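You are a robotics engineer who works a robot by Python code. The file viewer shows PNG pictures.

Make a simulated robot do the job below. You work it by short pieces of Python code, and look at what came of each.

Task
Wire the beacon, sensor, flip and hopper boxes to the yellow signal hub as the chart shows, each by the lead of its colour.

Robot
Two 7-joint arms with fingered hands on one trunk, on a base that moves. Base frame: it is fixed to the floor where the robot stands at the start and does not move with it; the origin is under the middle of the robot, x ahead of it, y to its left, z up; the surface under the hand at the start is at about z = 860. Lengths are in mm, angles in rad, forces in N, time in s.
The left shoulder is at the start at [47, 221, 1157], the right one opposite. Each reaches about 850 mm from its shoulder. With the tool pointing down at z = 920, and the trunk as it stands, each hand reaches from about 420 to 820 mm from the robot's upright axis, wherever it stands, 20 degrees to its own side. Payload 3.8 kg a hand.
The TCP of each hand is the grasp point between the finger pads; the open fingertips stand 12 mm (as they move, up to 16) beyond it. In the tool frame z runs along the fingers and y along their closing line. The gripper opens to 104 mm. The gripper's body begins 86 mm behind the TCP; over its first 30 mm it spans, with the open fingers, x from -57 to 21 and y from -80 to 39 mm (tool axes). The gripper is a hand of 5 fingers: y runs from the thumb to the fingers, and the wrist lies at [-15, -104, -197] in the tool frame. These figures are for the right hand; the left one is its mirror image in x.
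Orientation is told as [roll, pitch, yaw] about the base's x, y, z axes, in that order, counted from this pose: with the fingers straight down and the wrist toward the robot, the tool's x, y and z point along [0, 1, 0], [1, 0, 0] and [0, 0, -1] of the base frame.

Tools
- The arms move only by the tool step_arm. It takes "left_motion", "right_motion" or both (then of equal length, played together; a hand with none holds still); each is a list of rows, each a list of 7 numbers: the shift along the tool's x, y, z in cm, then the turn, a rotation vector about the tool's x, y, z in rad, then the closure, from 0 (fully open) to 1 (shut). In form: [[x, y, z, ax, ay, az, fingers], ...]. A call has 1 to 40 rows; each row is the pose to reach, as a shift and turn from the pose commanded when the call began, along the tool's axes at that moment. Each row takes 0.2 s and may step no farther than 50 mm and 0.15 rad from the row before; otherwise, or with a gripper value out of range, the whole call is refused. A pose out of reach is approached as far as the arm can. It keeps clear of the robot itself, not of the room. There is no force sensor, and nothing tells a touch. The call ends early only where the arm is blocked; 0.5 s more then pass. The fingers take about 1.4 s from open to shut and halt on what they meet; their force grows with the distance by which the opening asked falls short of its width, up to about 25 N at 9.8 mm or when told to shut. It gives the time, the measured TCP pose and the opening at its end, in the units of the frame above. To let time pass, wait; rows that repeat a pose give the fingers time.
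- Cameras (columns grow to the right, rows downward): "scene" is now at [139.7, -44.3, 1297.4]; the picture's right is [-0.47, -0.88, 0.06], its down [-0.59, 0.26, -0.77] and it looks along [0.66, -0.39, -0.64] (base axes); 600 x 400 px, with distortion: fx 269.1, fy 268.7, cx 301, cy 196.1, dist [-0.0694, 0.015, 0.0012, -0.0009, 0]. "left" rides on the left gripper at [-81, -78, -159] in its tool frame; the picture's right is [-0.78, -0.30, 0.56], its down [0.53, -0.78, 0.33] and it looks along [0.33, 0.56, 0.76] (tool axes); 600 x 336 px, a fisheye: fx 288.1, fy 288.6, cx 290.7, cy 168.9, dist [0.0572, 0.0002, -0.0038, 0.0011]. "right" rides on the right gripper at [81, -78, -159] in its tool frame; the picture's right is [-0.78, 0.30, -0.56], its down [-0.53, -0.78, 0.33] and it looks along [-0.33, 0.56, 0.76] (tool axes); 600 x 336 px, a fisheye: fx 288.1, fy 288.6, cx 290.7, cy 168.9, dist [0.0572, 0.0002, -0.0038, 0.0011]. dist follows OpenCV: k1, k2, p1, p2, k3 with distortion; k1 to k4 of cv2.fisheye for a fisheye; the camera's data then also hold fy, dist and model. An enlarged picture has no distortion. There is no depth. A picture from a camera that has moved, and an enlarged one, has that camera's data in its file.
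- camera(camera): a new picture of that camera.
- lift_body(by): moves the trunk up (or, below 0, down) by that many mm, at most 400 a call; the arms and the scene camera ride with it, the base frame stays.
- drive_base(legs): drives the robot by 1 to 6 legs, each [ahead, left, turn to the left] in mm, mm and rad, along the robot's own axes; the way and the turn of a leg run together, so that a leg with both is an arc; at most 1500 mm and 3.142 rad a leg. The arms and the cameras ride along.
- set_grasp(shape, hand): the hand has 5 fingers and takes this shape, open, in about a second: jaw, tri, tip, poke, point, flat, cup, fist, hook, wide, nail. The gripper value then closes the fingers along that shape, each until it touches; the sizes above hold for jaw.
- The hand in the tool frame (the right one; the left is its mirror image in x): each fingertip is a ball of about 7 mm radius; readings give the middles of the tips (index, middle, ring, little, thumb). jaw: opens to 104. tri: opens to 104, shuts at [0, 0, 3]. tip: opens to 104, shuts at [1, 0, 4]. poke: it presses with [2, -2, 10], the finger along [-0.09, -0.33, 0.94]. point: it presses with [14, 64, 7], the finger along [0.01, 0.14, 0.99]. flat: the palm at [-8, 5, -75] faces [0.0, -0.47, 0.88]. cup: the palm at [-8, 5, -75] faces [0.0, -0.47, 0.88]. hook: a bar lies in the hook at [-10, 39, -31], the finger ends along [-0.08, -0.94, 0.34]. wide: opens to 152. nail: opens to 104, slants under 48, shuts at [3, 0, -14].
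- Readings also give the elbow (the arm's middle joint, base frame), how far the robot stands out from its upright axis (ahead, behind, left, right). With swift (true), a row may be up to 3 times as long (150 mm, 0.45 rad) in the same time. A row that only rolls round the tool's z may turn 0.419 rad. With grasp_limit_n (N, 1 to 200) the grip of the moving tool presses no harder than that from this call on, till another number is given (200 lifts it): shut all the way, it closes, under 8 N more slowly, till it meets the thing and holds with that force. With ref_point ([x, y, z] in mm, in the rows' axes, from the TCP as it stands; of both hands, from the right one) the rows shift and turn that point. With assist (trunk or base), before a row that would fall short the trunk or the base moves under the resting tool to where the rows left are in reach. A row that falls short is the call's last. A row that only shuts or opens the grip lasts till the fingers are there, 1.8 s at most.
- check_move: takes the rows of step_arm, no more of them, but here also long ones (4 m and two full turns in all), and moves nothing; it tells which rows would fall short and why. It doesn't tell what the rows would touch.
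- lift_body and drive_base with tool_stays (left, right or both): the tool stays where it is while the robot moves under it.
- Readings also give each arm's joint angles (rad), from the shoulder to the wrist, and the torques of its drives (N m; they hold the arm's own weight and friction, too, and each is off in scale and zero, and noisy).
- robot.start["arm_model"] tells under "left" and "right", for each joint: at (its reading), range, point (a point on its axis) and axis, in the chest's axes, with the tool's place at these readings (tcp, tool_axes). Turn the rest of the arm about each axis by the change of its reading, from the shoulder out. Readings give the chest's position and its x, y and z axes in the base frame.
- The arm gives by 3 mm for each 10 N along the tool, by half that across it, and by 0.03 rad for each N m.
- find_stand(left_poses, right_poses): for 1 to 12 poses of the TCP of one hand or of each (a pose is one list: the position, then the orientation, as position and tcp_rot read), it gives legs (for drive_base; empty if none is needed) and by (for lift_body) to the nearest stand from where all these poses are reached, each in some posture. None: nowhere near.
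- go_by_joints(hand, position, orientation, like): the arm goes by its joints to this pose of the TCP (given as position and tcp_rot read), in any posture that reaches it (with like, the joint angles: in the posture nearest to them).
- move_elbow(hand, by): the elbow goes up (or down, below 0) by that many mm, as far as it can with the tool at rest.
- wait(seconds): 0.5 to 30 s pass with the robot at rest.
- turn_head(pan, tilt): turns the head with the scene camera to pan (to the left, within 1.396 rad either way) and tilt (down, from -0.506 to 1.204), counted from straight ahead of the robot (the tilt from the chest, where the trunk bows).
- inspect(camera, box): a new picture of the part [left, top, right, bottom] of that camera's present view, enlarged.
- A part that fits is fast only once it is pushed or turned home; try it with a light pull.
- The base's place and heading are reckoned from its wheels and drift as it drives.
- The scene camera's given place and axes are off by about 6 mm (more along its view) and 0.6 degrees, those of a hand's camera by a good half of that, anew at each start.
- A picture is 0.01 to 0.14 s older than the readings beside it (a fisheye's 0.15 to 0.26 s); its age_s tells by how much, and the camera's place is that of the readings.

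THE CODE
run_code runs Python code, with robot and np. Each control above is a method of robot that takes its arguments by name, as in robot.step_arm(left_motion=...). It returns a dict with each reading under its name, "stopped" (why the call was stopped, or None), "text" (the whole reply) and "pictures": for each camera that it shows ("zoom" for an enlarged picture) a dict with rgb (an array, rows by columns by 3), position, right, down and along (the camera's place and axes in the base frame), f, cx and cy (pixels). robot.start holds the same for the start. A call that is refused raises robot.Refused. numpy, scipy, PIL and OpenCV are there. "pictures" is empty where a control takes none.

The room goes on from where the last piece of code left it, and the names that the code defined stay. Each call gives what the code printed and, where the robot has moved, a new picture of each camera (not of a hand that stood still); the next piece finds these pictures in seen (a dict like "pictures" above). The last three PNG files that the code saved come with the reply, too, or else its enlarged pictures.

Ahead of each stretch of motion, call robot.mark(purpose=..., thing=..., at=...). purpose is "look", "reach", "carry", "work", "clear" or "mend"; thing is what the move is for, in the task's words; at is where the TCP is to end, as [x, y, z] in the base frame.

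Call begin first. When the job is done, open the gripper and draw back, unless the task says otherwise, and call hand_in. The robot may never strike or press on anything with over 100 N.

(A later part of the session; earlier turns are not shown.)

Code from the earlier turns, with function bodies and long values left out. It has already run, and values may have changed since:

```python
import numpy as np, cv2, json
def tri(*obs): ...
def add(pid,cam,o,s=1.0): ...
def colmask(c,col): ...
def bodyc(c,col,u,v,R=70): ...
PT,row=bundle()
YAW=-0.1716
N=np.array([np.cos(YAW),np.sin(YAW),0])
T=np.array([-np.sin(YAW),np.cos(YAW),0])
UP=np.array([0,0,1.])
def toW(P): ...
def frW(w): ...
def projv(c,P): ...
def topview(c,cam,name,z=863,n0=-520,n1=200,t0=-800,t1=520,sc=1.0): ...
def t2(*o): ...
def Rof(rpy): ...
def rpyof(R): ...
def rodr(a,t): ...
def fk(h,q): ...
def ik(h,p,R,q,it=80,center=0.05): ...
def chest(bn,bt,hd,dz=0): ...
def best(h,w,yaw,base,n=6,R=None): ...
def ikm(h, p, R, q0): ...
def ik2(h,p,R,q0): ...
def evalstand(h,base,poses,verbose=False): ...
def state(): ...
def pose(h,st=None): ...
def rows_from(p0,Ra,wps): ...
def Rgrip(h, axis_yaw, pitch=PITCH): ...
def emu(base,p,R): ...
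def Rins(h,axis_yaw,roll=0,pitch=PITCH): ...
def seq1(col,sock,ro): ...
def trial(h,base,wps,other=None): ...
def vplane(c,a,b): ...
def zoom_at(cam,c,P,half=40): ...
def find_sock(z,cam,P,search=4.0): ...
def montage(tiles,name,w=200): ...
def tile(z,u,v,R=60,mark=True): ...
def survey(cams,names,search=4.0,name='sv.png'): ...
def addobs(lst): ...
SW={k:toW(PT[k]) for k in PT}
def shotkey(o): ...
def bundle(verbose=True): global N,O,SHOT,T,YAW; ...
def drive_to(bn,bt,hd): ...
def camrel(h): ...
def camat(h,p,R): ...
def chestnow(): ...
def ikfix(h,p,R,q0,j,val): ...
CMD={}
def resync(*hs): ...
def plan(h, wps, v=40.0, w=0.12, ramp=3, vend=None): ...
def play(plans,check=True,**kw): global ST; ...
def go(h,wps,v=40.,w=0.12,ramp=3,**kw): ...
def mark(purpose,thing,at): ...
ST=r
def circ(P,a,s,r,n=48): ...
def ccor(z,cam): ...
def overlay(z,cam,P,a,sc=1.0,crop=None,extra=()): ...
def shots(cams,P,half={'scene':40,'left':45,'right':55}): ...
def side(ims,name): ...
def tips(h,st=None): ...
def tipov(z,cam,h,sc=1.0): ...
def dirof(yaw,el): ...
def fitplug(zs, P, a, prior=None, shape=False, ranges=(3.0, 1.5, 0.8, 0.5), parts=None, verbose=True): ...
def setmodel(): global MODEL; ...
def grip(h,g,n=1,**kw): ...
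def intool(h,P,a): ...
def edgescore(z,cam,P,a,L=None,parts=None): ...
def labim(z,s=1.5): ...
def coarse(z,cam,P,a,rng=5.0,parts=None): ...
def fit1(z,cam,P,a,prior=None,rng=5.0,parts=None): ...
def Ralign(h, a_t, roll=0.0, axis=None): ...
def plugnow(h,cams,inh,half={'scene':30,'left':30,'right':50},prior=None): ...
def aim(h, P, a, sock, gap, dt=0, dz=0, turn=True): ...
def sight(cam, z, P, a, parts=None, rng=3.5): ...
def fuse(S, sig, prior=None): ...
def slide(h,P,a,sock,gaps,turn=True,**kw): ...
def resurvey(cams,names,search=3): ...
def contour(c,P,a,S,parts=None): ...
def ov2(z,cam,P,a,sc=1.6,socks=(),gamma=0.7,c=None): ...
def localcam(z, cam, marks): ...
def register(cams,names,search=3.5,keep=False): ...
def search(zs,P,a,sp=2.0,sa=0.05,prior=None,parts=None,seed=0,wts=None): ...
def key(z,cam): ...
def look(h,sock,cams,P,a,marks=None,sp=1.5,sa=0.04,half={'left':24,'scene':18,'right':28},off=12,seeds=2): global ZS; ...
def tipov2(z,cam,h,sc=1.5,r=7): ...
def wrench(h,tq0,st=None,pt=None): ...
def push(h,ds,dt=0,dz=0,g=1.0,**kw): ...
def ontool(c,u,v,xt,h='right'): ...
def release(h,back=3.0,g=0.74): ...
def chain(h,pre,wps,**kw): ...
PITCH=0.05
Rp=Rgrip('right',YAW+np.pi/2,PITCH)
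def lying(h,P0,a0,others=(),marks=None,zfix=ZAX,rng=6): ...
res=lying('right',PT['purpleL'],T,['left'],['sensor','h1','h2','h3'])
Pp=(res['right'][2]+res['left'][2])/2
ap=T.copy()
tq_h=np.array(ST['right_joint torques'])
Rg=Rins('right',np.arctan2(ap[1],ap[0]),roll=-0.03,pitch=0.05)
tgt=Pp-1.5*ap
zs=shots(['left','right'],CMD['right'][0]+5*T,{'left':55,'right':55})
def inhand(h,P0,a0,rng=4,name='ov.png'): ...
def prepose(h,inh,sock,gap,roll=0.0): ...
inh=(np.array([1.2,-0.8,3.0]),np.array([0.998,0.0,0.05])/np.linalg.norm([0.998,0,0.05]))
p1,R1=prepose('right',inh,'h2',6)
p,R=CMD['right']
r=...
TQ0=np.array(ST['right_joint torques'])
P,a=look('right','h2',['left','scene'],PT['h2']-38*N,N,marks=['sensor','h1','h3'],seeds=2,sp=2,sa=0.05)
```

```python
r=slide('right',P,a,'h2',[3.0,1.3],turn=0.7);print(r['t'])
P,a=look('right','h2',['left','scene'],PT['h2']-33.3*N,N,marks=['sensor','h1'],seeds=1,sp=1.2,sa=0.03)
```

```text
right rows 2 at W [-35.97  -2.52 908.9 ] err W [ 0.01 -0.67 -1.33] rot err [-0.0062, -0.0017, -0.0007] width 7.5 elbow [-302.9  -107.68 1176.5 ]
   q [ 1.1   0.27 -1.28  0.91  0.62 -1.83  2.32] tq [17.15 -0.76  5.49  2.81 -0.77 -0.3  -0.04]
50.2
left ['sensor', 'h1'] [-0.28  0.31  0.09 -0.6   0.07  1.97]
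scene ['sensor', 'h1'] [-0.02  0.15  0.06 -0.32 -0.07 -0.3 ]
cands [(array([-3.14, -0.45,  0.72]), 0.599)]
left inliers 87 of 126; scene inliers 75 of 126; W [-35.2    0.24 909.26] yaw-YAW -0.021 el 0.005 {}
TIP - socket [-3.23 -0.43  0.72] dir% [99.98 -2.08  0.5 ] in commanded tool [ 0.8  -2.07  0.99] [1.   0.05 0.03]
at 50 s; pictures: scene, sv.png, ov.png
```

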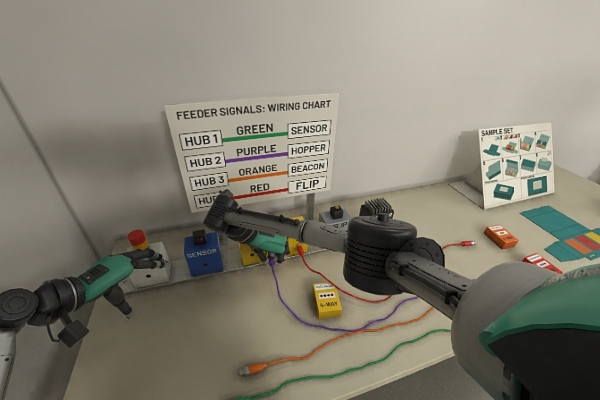

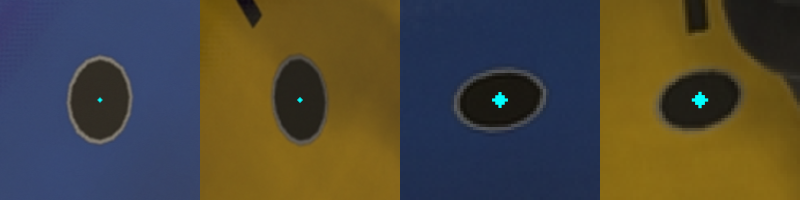

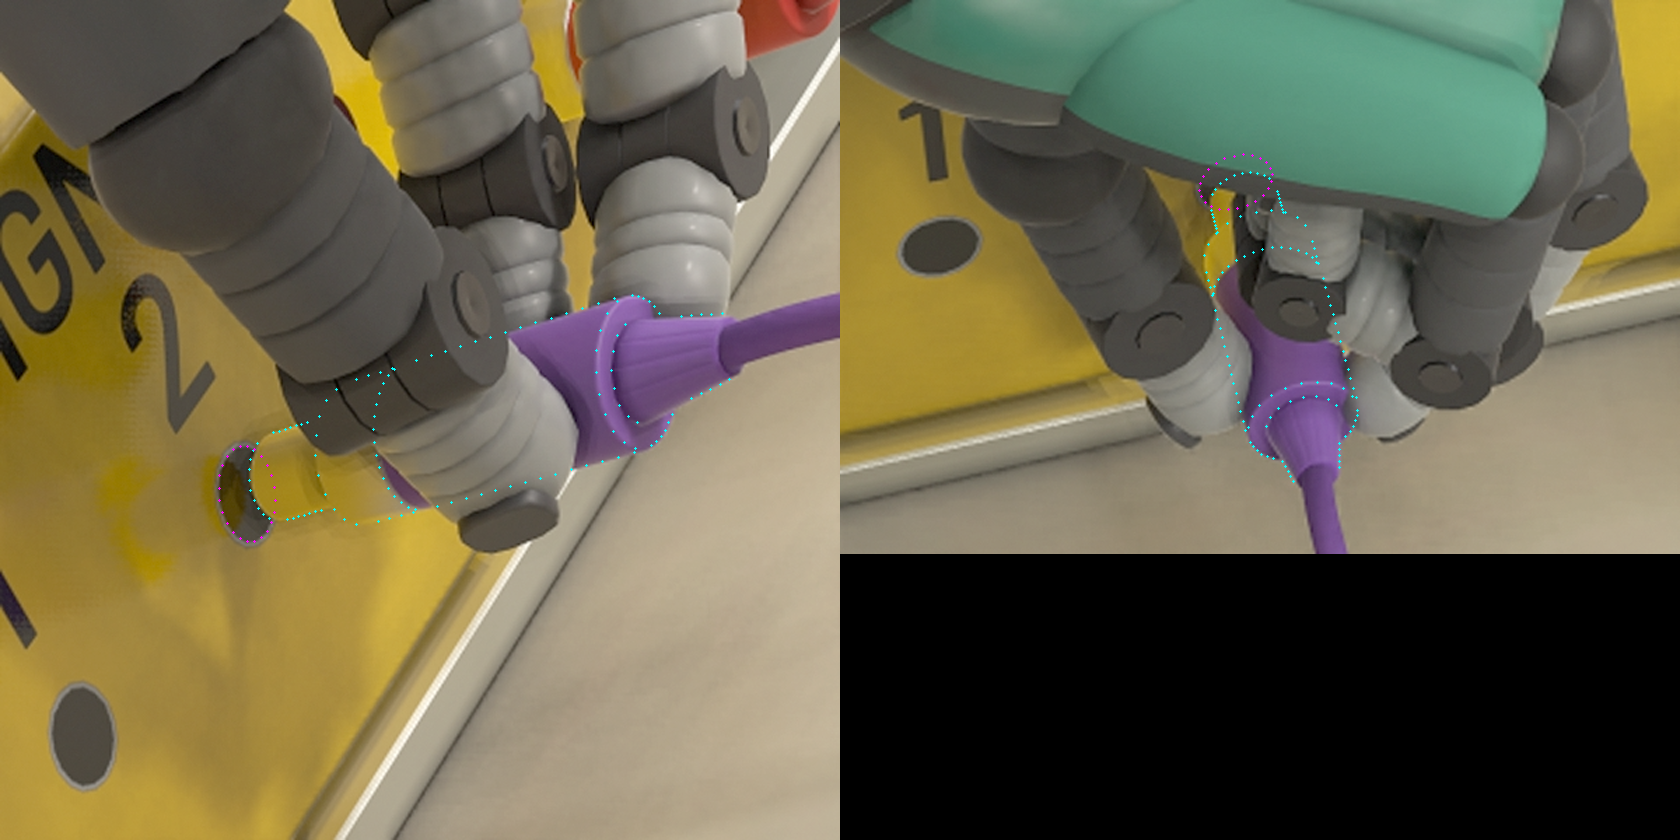

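```python
r=slide('right',P,a,'h2',[2.0,1.0],turn=False);print(r['t'])
P,a=look('right','h2',['left','scene'],PT['h2']-33.2*N,a,marks=['sensor','h1'],seeds=1,sp=1.0,sa=0.025)
```

```text
right rows 2 at W [-32.21  -1.35 909.1 ] err W [ 1.54  0.07 -0.41] rot err [-0.0062, -0.0017, -0.0007] width 7.4 elbow [-305.46 -100.62 1175.9 ]
   q [ 1.11  0.25 -1.28  0.87  0.61 -1.82  2.31] tq [17.33 -0.04  5.64  3.92 -0.61 -0.17  0.03]
51.0
left ['sensor', 'h1'] [-0.35  0.54  0.17 -0.94 -0.08  1.88]
scene ['sensor', 'h1'] [-0.04  0.14  0.07 -0.28 -0.12 -0.4 ]
cands [(array([ 1.08,  0.09, -1.56]), 0.603)]
left inliers 96 of 126; scene inliers 79 of 126; W [-30.87   0.94 906.9 ] yaw-YAW -0.029 el 0.005 {}
TIP - socket [ 1.1   0.01 -1.64] dir% [99.96 -2.89  0.48] in commanded tool [ 2.86 -2.27  2.7 ] [1.   0.06 0.03]
at 51 s; pictures: scene, right, sv.png, ov.png
```

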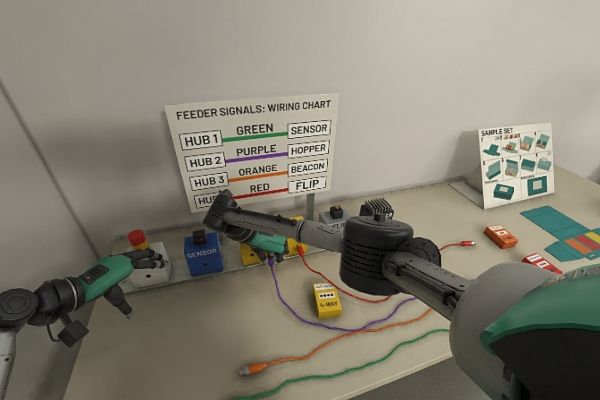

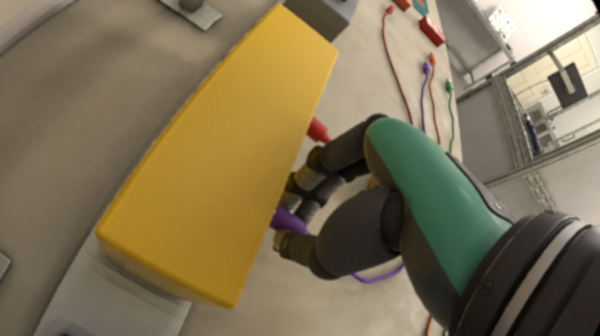

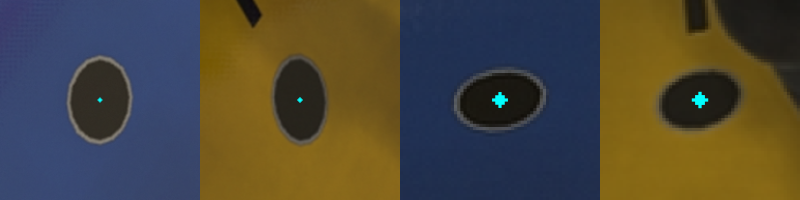

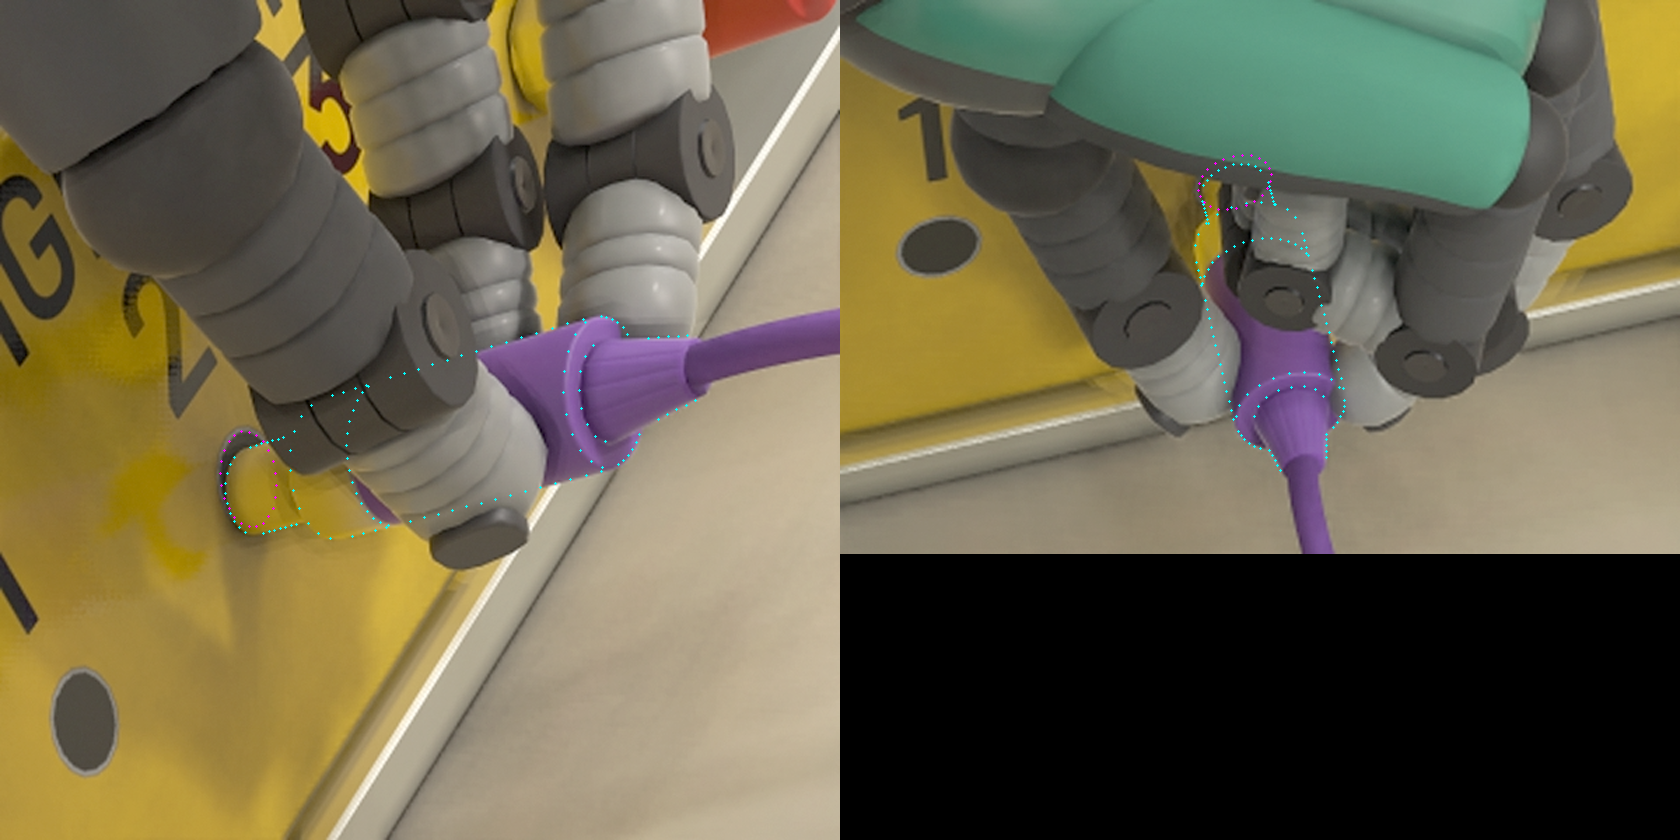

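```python
P,a=look('right','h2',['left','scene'],P,a,marks=['sensor','h1'],seeds=1,sp=0.8,sa=0.02)
print(wrench('right',TQ0)[0])
g0=-(toW(P+32*a)[0])
r=slide('right',P,a,'h2',[g0+0.4,g0+0.4],turn=False);print(r['t'],wrench('right',TQ0)[0])
P,a=look('right','h2',['left','scene'],PT['h2']-31.3*N,a,marks=['sensor','h1'],seeds=1,sp=1.0,sa=0.025)
```

```text
left ['sensor', 'h1'] [-0.35  0.54  0.18 -0.96 -0.09  1.88]
scene ['sensor', 'h1'] [-0.04  0.14  0.07 -0.28 -0.12 -0.42]
cands [(array([ 1.11,  0.09, -1.58]), 0.618)]
left inliers 96 of 126; scene inliers 83 of 126; W [-30.86   0.93 906.89] yaw-YAW -0.029 el 0.005 {}
TIP - socket [ 1.1   0.   -1.66] dir% [99.96 -2.91  0.46] in commanded tool [ 2.87 -2.27  2.71] [1.   0.06 0.03]
[0.59 1.15 0.17]
right rows 2 at W [-34.66  -1.88 910.2 ] err W [-0.53 -0.46 -0.97] rot err [-0.0062, -0.0017, -0.0017] width 7.4 elbow [-303.58 -100.9  1177.1 ]
   q [ 1.11  0.26 -1.28  0.89  0.61 -1.83  2.32] tq [17.   -0.15  5.58  3.21 -0.68 -0.34  0.  ]
51.8 [ 0.29  0.14 -0.28]
left ['sensor', 'h1'] [-0.36  0.57  0.05 -0.81 -0.02  1.74]
scene ['sensor', 'h1'] [ 0.01  0.12 -0.06 -0.32 -0.09 -0.43]
cands [(array([-0.03,  0.08,  0.44]), 0.602)]
left inliers 87 of 126; scene inliers 76 of 126; W [-32.07   0.66 908.64] yaw-YAW -0.016 el 0.017 {}
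TIP - socket [-0.1   0.15  0.49] dir% [99.97 -1.59  1.72] in commanded tool [ 2.04 -2.02  2.59] [1.   0.05 0.02]
at 52 s; pictures: scene, sv.png, ov.png
```

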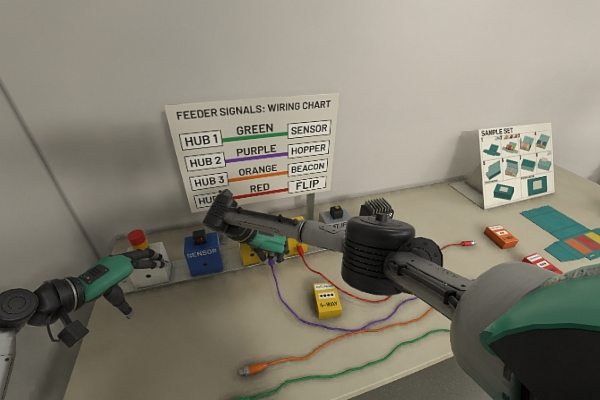

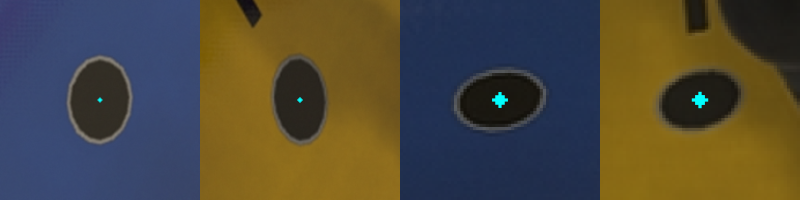

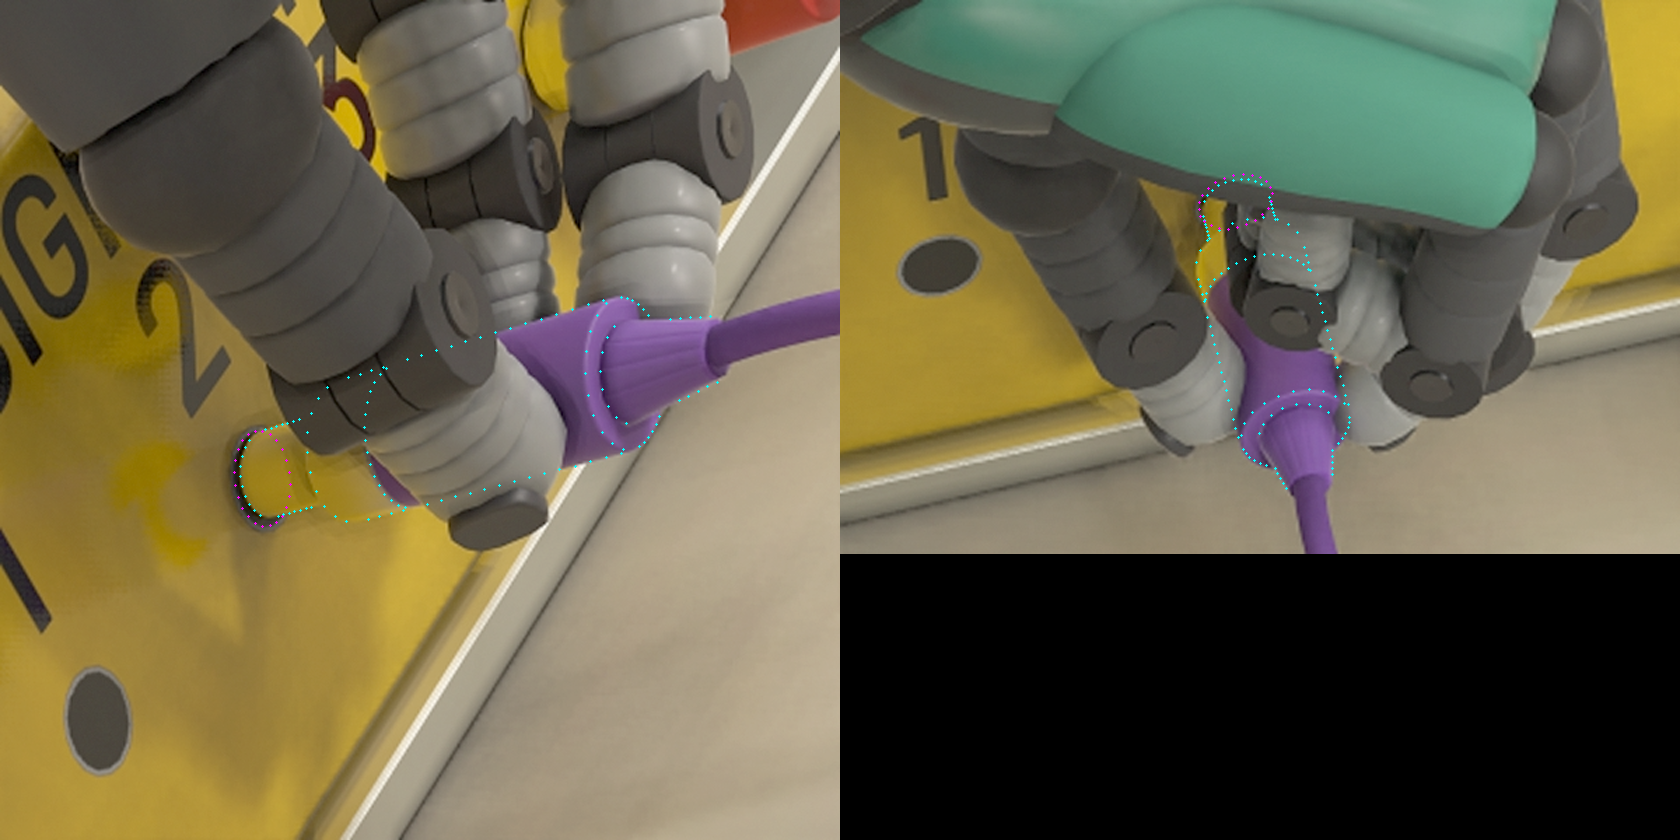

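```python
mark('work','push the purple plug into hub socket 2',CMD['right'][0]+17*N)
r=push('right',[1.2,2.6,4.0]);print(r['t'],wrench('right',TQ0)[0])
P,a=look('right','h2',['left','scene'],PT['h2']-29.5*N,a,marks=['sensor','h1'],seeds=1,sp=1.3,sa=0.025)
```

```text
right rows 3 at W [-29.47  -1.38 909.  ] err W [ 0.66  0.05 -2.17] rot err [-0.0052, -0.0027, -0.0037] width 7.4 elbow [-305.11  -96.8  1176.  ]
   q [ 1.11  0.24 -1.28  0.85  0.61 -1.81  2.3 ] tq [18.25 -0.48  5.78  3.84 -1.08  0.29  0.12]
52.6 [3.4  1.32 0.37]
left ['sensor', 'h1'] [-0.25  0.39  0.16 -0.79  0.04  2.03]
scene ['sensor', 'h1'] [ 0.02  0.11 -0.07 -0.31 -0.08 -0.4 ]
cands [(array([ 3.19, -0.05, -0.  ]), 0.578)]
left inliers 87 of 126; scene inliers 77 of 126; W [-28.91   0.7  908.52] yaw-YAW -0.025 el 0.002 {}
TIP - socket [ 3.06 -0.09 -0.12] dir% [99.97 -2.49  0.17] in commanded tool [ 1.2  -2.09  2.69] [1.   0.05 0.03]
at 53 s; pictures: scene, right, sv.png, ov.png
```

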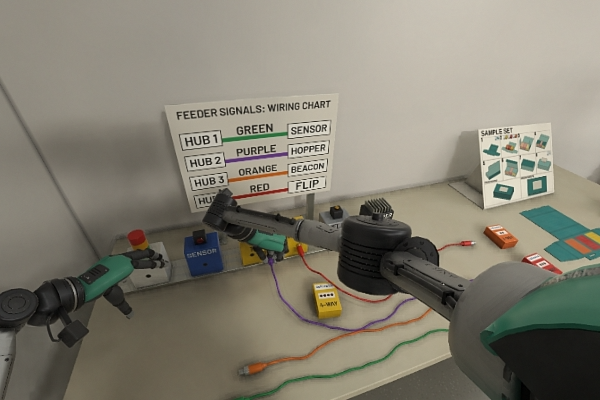

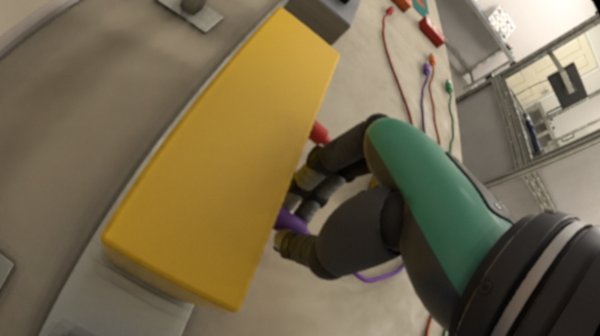

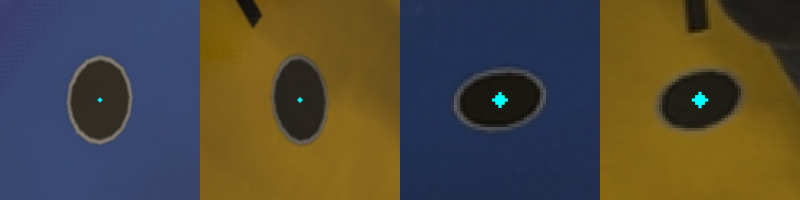

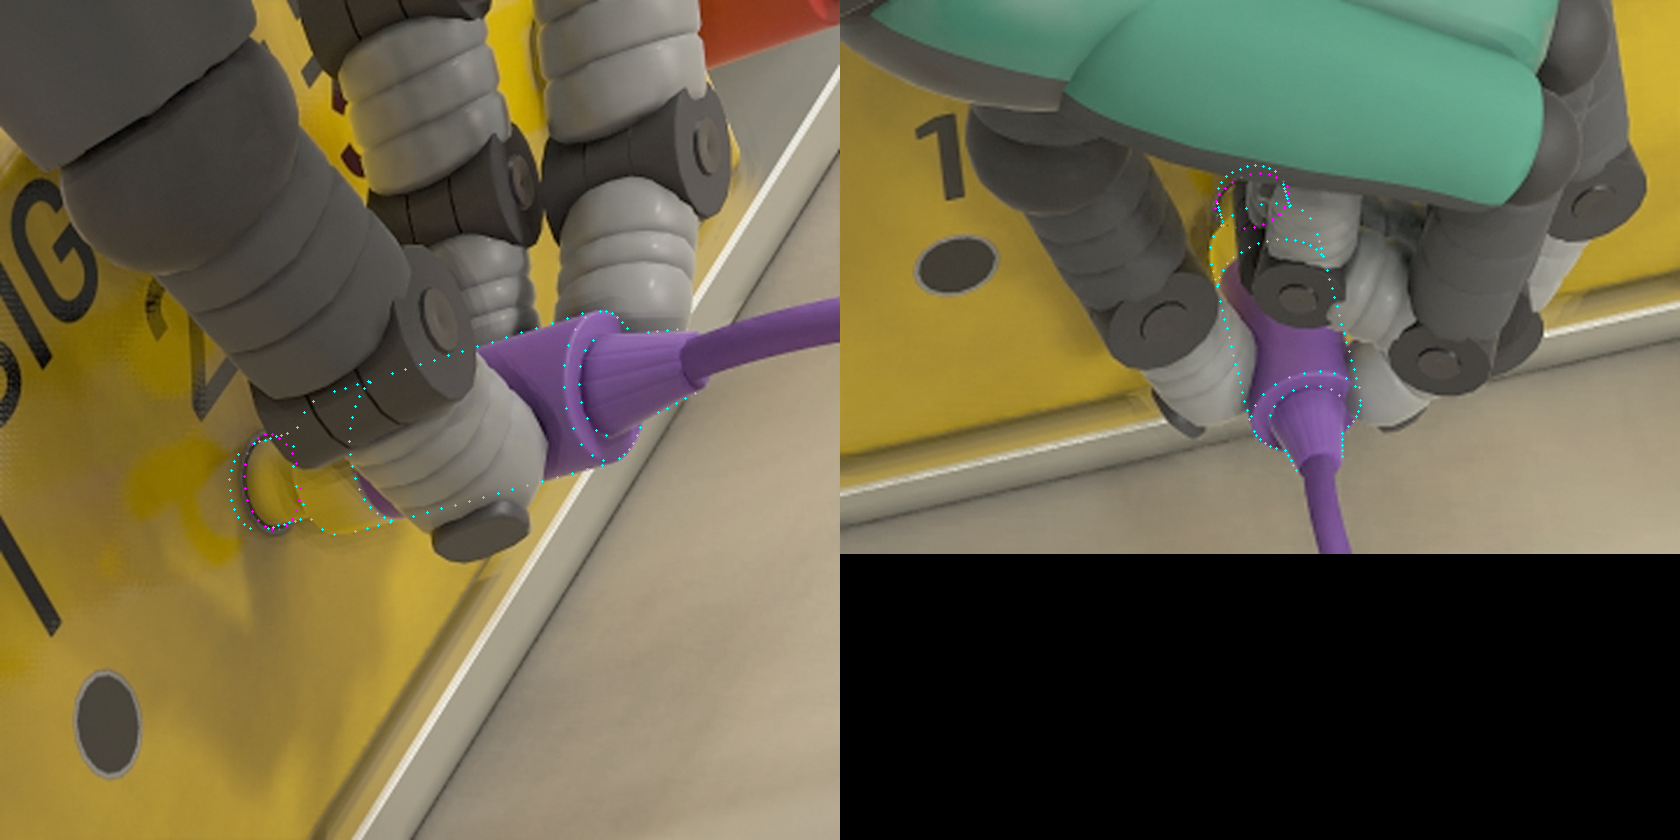

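```python
r=push('right',[3,6,9,11.5,13.5,15.3],dt=0.4);print(r['t'],r['right_fingertips'],wrench('right',TQ0))
P,a=look('right','h2',['left','scene'],PT['h2']-21.5*N,N,marks=['sensor','h1'],seeds=2,sp=2.0,sa=0.03)
```

```text
right rows 6 at W [-18.74  -2.34 911.9 ] err W [-3.91 -1.31  0.73] rot err [-0.0083, 0.0012, -0.0047] width 7.3 elbow [-302.24  -81.37 1183.9 ]
   q [ 1.14  0.18 -1.28  0.72  0.6  -1.76  2.25] tq [22.28 -0.62  5.81  4.03 -2.26  1.88  0.51]
54.2 [[9.2, 8.6, 4.0], [-9.0, 9.3, 4.3], [-25.8, -4.1, -65.7], [-36.6, -4.6, -70.9], [-2.5, -14.9, 3.3]] (array([12.39,  2.1 ,  1.02]), array([-0.18, -0.14, -1.02,  0.33, -0.01, -0.02,  0.06]))
left ['sensor', 'h1'] [ 0.02 -0.95  1.08 -0.07 -0.32  1.1 ]
scene ['sensor', 'h1'] [ 0.04  0.08 -0.18 -0.3  -0.09 -0.38]
cands [(array([11.69, -1.88, -0.99]), 0.541), (array([11.7 , -1.9 , -1.08]), 0.54)]
left inliers 69 of 126; scene inliers 73 of 126; W [-20.2   -0.82 908.3 ] yaw-YAW -0.037 el -0.018 {}
TIP - socket [11.75 -2.   -0.96] dir% [99.92 -3.66 -1.76] in commanded tool [-5.46 -0.36  2.69] [1.   0.07 0.05]
at 54 s; pictures: scene, right, sv.png, ov.png
```

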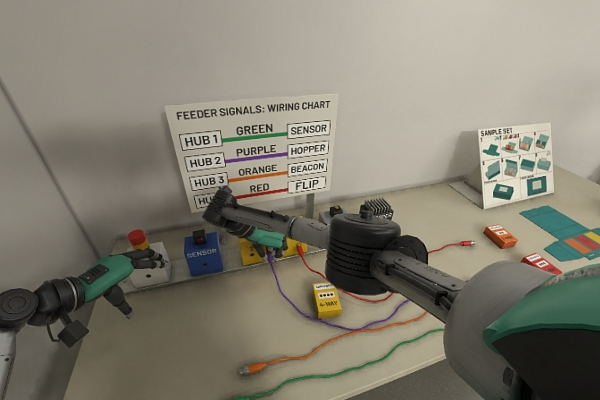

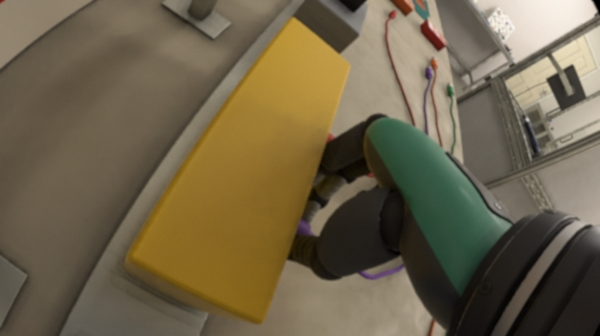

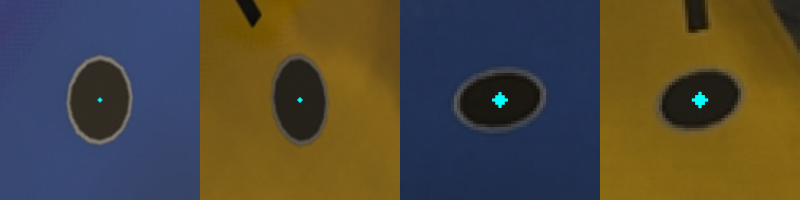

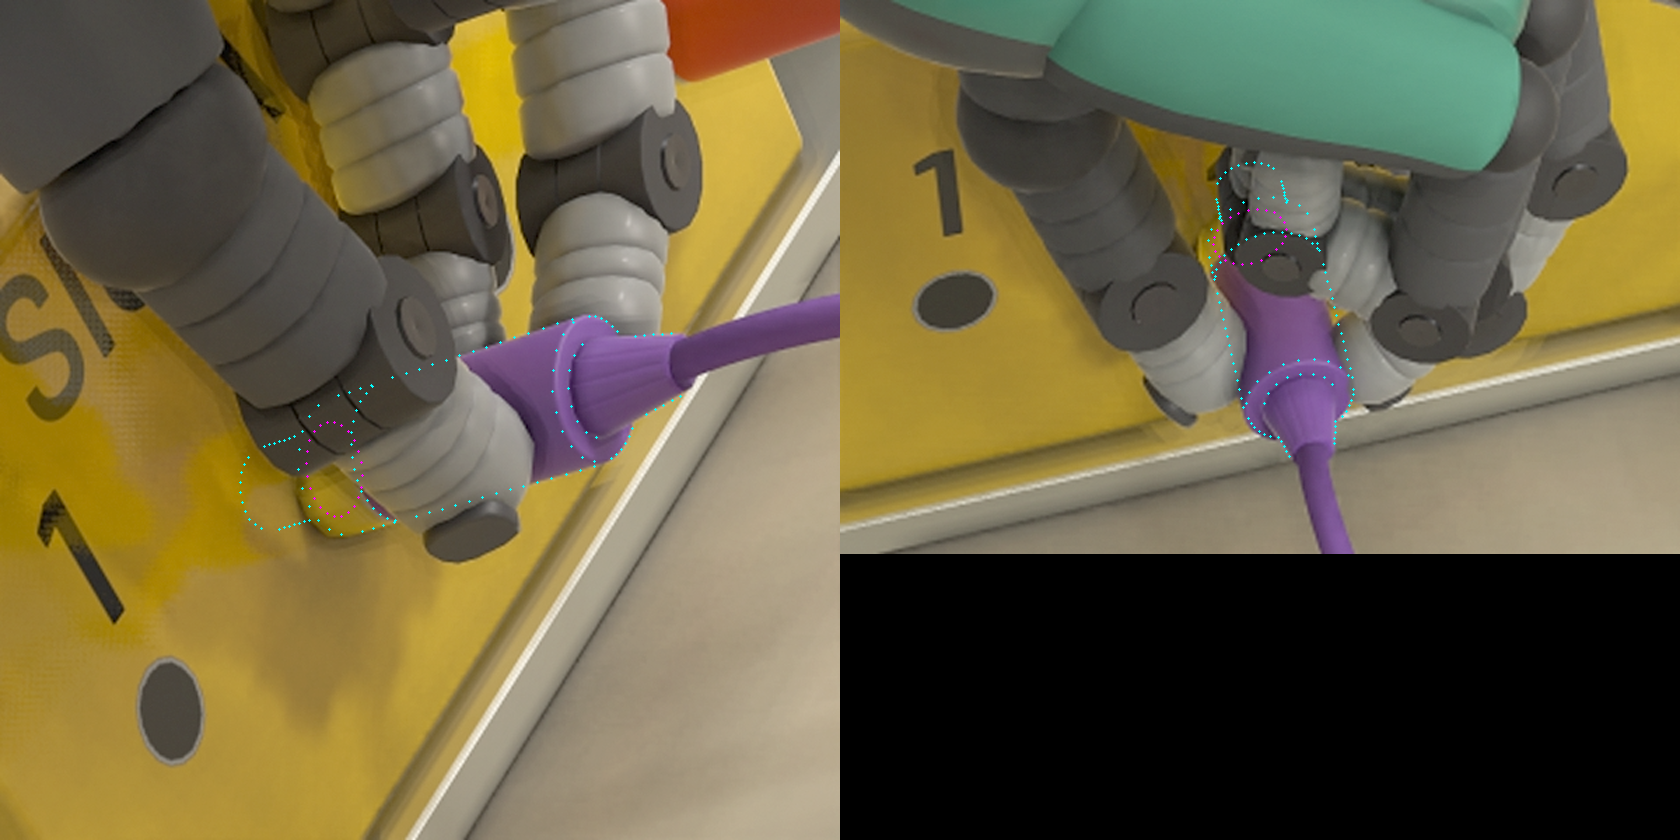

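```python
mark('work','light pull on the purple plug in hub socket 2',CMD['right'][0]-11.5*N)
r=push('right',[-4,-8,-11.5],dt=-0.4);print(r['t'],wrench('right',TQ0)[0])
P,a=look('right','h2',['left','scene'],P,a,marks=['sensor','h1'],seeds=1,sp=1.5,sa=0.03)
```

```text
right rows 3 at W [-22.65  -2.01 909.3 ] err W [ 3.68 -0.58 -1.87] rot err [-0.0051, -0.0047, 0.0023] width 7.3 elbow [-301.33  -93.5  1179.  ]
   q [ 1.12  0.22 -1.27  0.81  0.6  -1.79  2.29] tq [15.07 -0.73  4.9   3.43  0.04 -1.1  -0.09]
55.1 [-4.27  0.12 -0.42]
left ['sensor', 'h1'] [-0.26 -0.82  0.19  0.51 -0.17  0.95]
scene ['sensor', 'h1'] [ 0.01  0.13 -0.06 -0.33 -0.09 -0.44]
cands [(array([10.92, -1.79, -0.58]), 0.503)]
left inliers 75 of 126; scene inliers 67 of 126; W [-21.06   0.49 908.79] yaw-YAW -0.059 el -0.015 {}
TIP - socket [10.87 -1.39 -0.38] dir% [99.82 -5.88 -1.47] in commanded tool [ 5.24 -1.75  2.55] [0.99 0.09 0.05]
at 55 s; pictures: scene, right, sv.png, ov.png
```

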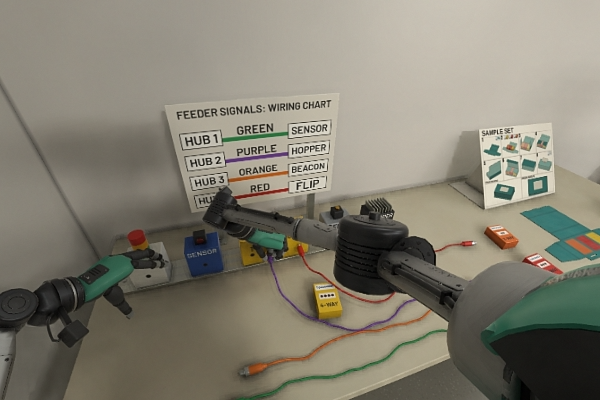

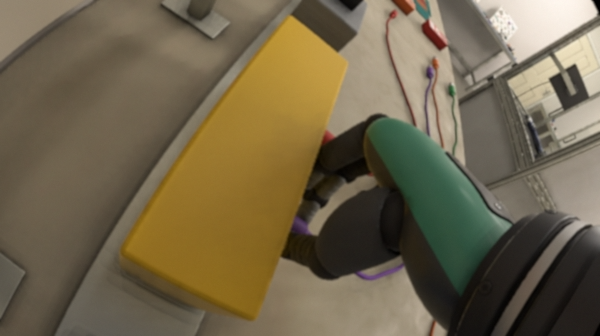

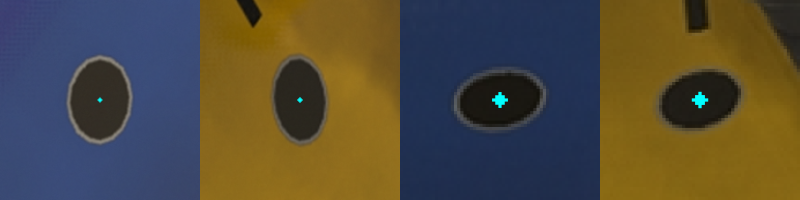

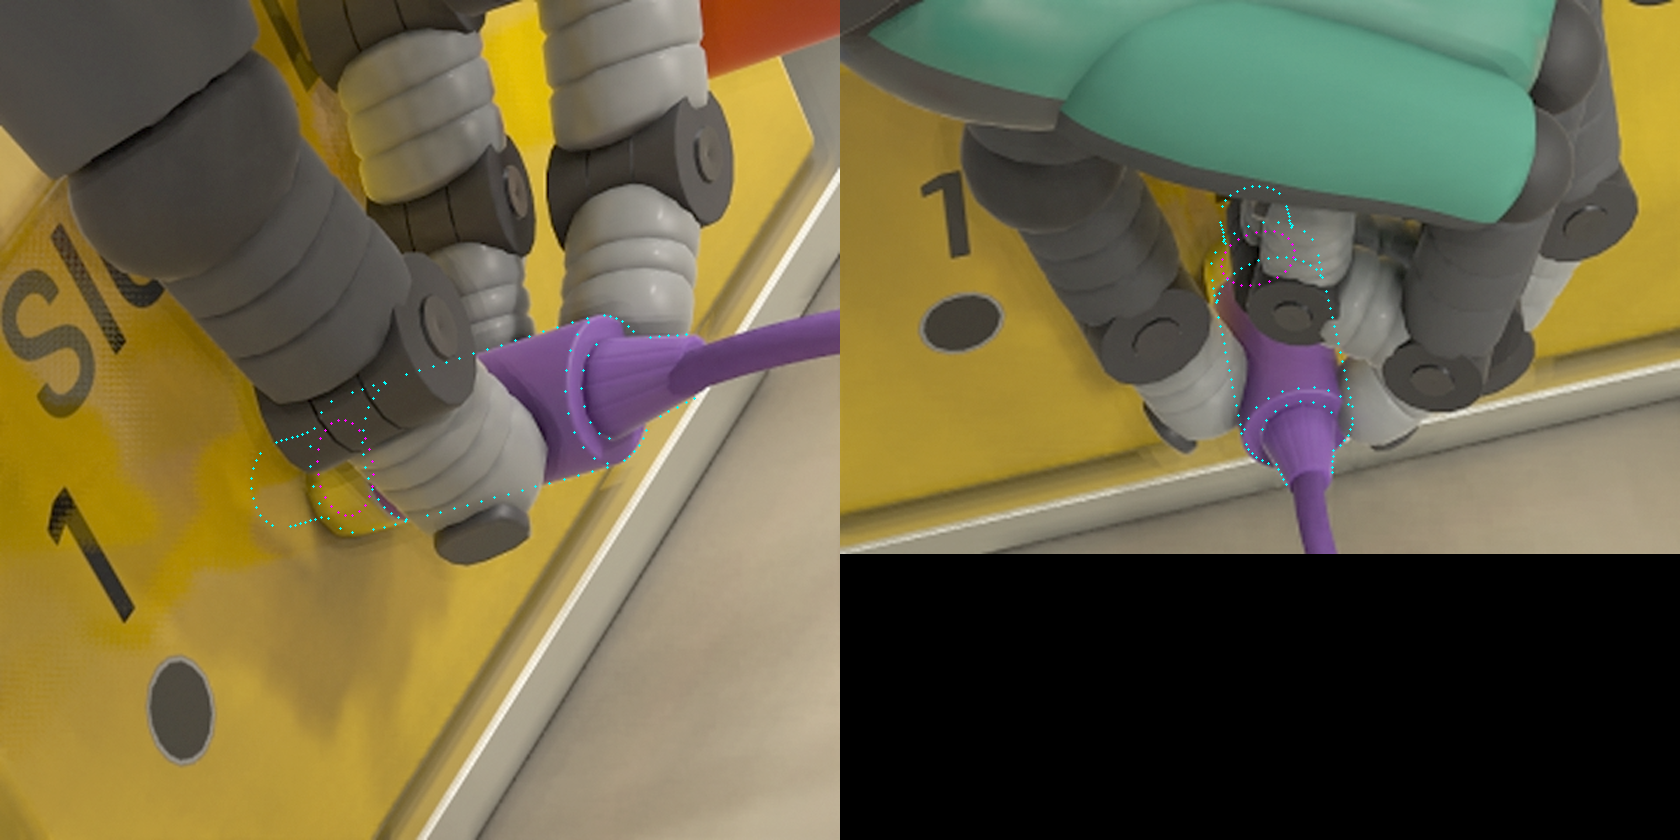

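```python
p,R=CMD['right']
mark('clear','purple lead plug in hub socket 2',p+45*UP-8*N)
r=play({'right':chain('right',release('right',2.0),[(p+25*UP,R,0.74),(p+45*UP-8*N,R,0.72)],v=30,ramp=2)})
hov=frW([SW['orangeL'][0],SW['orangeL'][1],925])
mark('reach','orange lead, hub-end plug',PT['orangeL'])
r=go('right',[(frW([-150,30,985]),Rgrip('right',YAW+0.8,PITCH),0.68),(hov+35*UP+10*N,Rp,0.68),(hov,Rp,0.68)])
```

```text
right rows 6 at W [-32.28  -1.57 954.6 ] err W [ 2.05 -0.14 -1.57] rot err [-0.0051, -0.0037, -0.0027] width 27.6 elbow [-299.63 -118.78 1193.  ]
   q [ 1.16  0.31 -1.27  1.    0.65 -1.92  2.32] tq [16.94 -0.39  6.1   2.99 -0.6  -0.27  0.02]
right rows 16 at W [-272.52   83.56  922.2 ] err W [ 0.46 -1.22 -2.8 ] rot err [0.003, -0.004, -0.0071] width 30.3 elbow [-356.65 -262.92 1182.5 ]
   q [ 1.01  0.82 -1.69  2.29  0.26 -1.51  1.8 ] tq [ 9.4   1.63  6.89  4.97 -0.86  0.13  0.06]
at 61 s; pictures: scene, right
```

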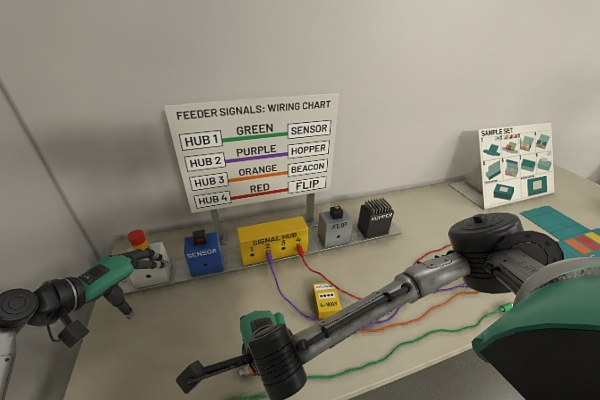

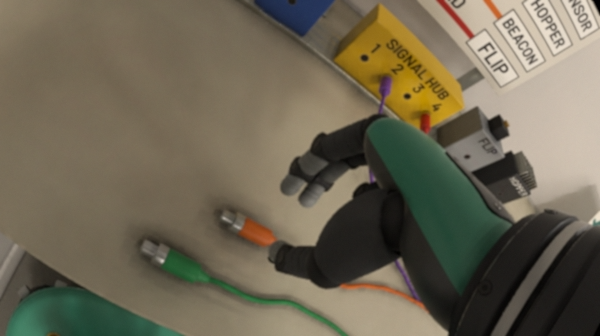

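```python
res=lying('right',PT['orangeL'],T,['left'],['sensor','h1','h3'])
```

```text
right inliers 97 of 100; W [-270.63   87.51  869.17] yaw-YAW 1.583 el 0.004 {}
right by commanded pose [-271.34   88.59  871.95] at table height [-271.24   88.51  871.7 ] yaw 1.590 el 0.001
left ['sensor', 'h1', 'h3'] [-0.48 -1.4   0.81  0.64 -0.56  0.96]
at 61 s; pictures: sv.png, ov.png
```

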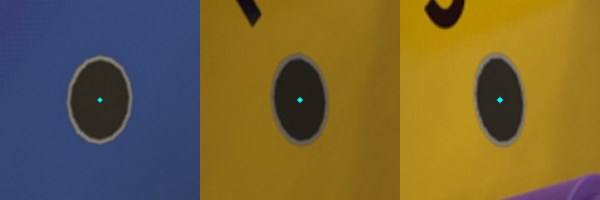

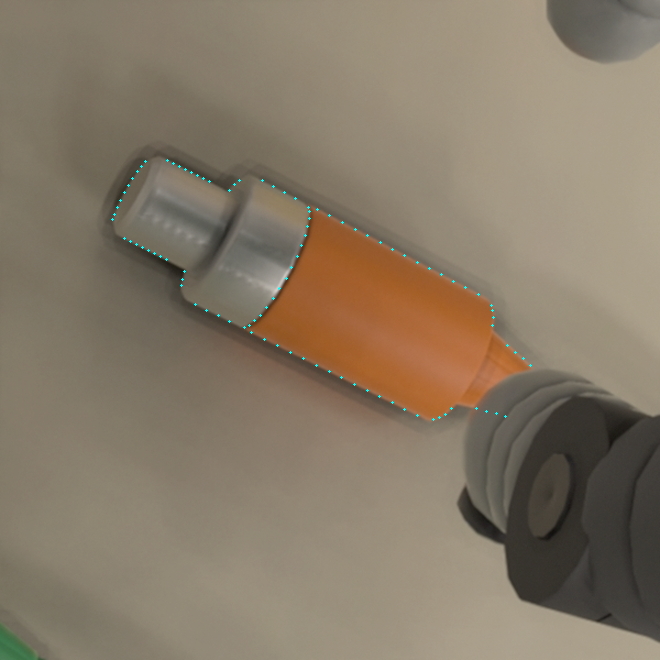

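```python
def pick(h,Pp,ap,thing,z=873.1,back=1.2,roll=-0.015,pitch=0.05):
    global tq_h
    tq_h=np.array(ST[h+'_joint torques'])
    Rg=Rins(h,np.arctan2(ap[1],ap[0]),roll=roll,pitch=pitch);tgt=Pp-back*ap;tgt[2]=z
    mark('reach',thing,tgt)
    r=go(h,[(tgt,Rg,0.73)],v=18,ramp=3);print('force',wrench(h,tq_h)[0])
    return r
def close(h,Pp,ap):
    p,R=CMD[h];r=play({h:[(p,R,1.0)]},check=False,grasp_limit_n=14);print(r['t'],r[h+'_fingertips'],wrench(h,tq_h)[0])
    return inhand(h,Pp,ap)
Pp,ap=res['right'][2],res['right'][1]
pick('right',Pp,ap,'orange lead, hub-end plug')
INH=close('right',Pp,ap)
```

```text
right rows 5 at W [-270.49   87.57  872.5 ] err W [ 0.73  0.26 -0.6 ] rot err [-0.0049, -0.0031, 0.0022] width 27.8 elbow [-361.38 -249.33 1159.1 ]
   q [ 0.95  0.78 -1.76  2.16  0.15 -1.42  1.83] tq [ 8.63  1.91  6.15  4.21 -0.56  0.11 -0.03]
force [ 0.21 -0.2  -3.  ]
right rows 1 at W [-270.93   87.8   872.9 ] err W [ 0.28  0.49 -0.2 ] rot err [-0.003, 0.0009, 0.0023] width 10.8 elbow [-356.78 -248.32 1161.3 ]
   q [ 0.95  0.78 -1.76  2.16  0.15 -1.42  1.83] tq [ 9.03  1.9   5.72  4.15 -0.55 -0.05 -0.04]
63.5 [[9.2, 13.7, 4.3], [-9.3, 12.3, 4.6], [-24.3, -7.5, -55.2], [-35.8, -9.0, -60.9], [-0.1, -16.7, 3.9]] [ 0.04 -0.92 -2.7 ]
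right inliers 93 of 100; W [-270.4    86.34  871.57] yaw-YAW 1.587 el 0.004 {}
own camera: in tool [-1.53  0.49  1.27] [0.999, 0.006, 0.043]
at 63 s; pictures: scene, right, ov.png
```

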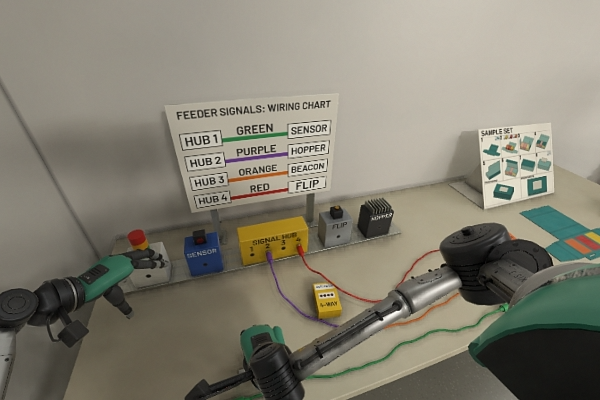

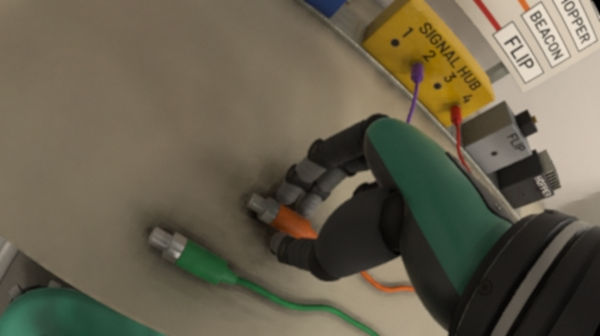

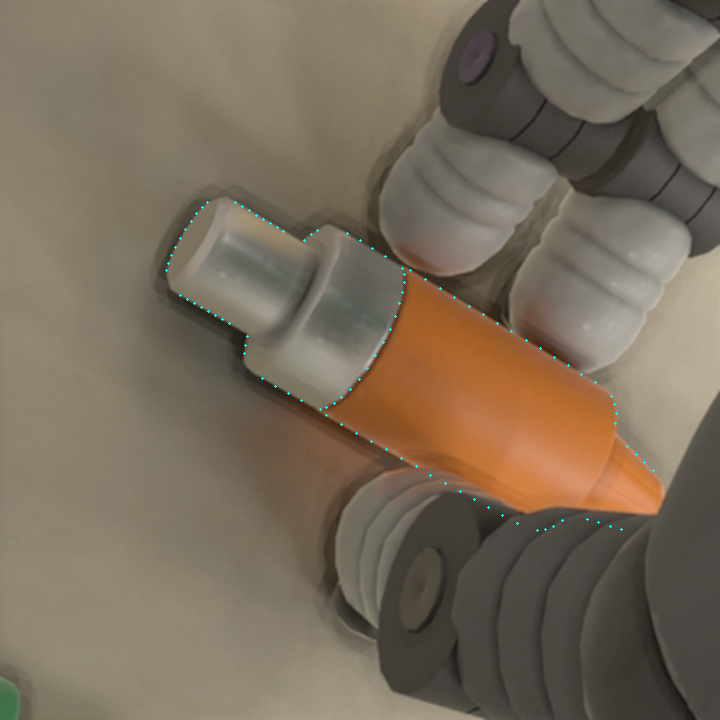

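```python
r_=robot.camera(camera='right');print({k:v for k,v in r_.items() if k not in('pictures',)})
INH=inhand('right',Pp,ap)
```

```text
{'stopped': None, 'text': 'taken', 'taken': ''}
right inliers 93 of 100; W [-270.41   86.35  871.6 ] yaw-YAW 1.587 el 0.004 {}
own camera: in tool [-1.52  0.47  1.24] [0.999, 0.006, 0.043]
at 63 s; pictures: ov.png
```

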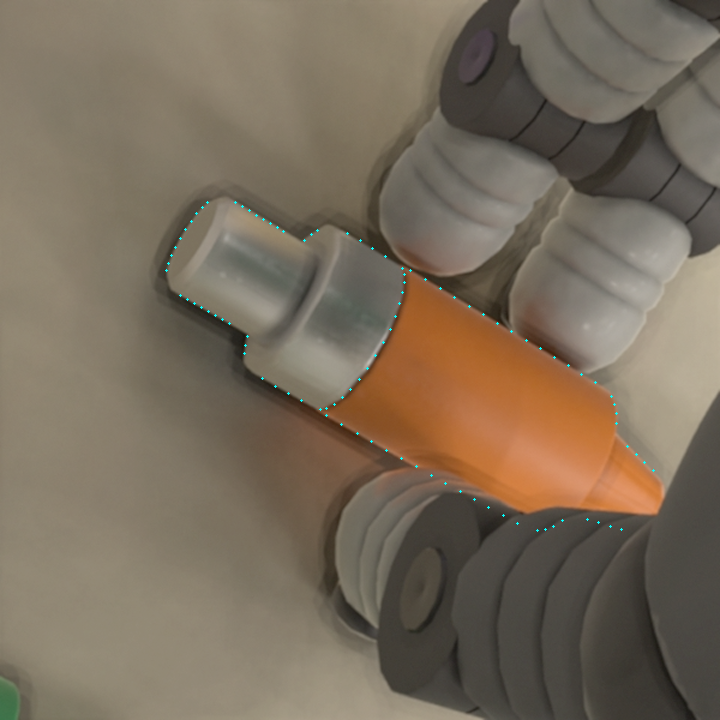

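```python
p,R=CMD['right'];p=p-2.6*ap+0.2*UP
r=play({'right':[(p,R,0.80),(p,R,0.84),(p,R,1.0),(p,R,1.0),(p,R,1.0)]},check=False,grasp_limit_n=14);print(r['t'],r['right_fingertips'],wrench('right',tq_h)[0])
INH=inhand('right',Pp-2*ap,ap)
```

```text
right rows 5 at W [-269.89   84.73  872.  ] err W [ 1.28  0.02 -1.3 ] rot err [-0.0059, -0.0031, 0.0022] width 11.8 elbow [-361.04 -257.6  1165.6 ]
   q [ 0.95  0.79 -1.76  2.16  0.14 -1.41  1.82] tq [ 9.4   0.94  6.59  4.62 -0.85 -0.05  0.04]
65.3 [[7.8, 11.8, 3.5], [-9.1, 11.5, 2.5], [-25.2, -6.6, -61.1], [-36.0, -8.8, -67.0], [0.0, -12.0, 2.0]] [ 0.2  -0.63 -0.29]
right inliers 86 of 100; W [-268.94   85.77  869.91] yaw-YAW 1.576 el -0.011 {}
own camera: in tool [0.92 0.93 2.15] [0.998, 0.017, 0.055]
at 65 s; pictures: scene, right, ov.png
```

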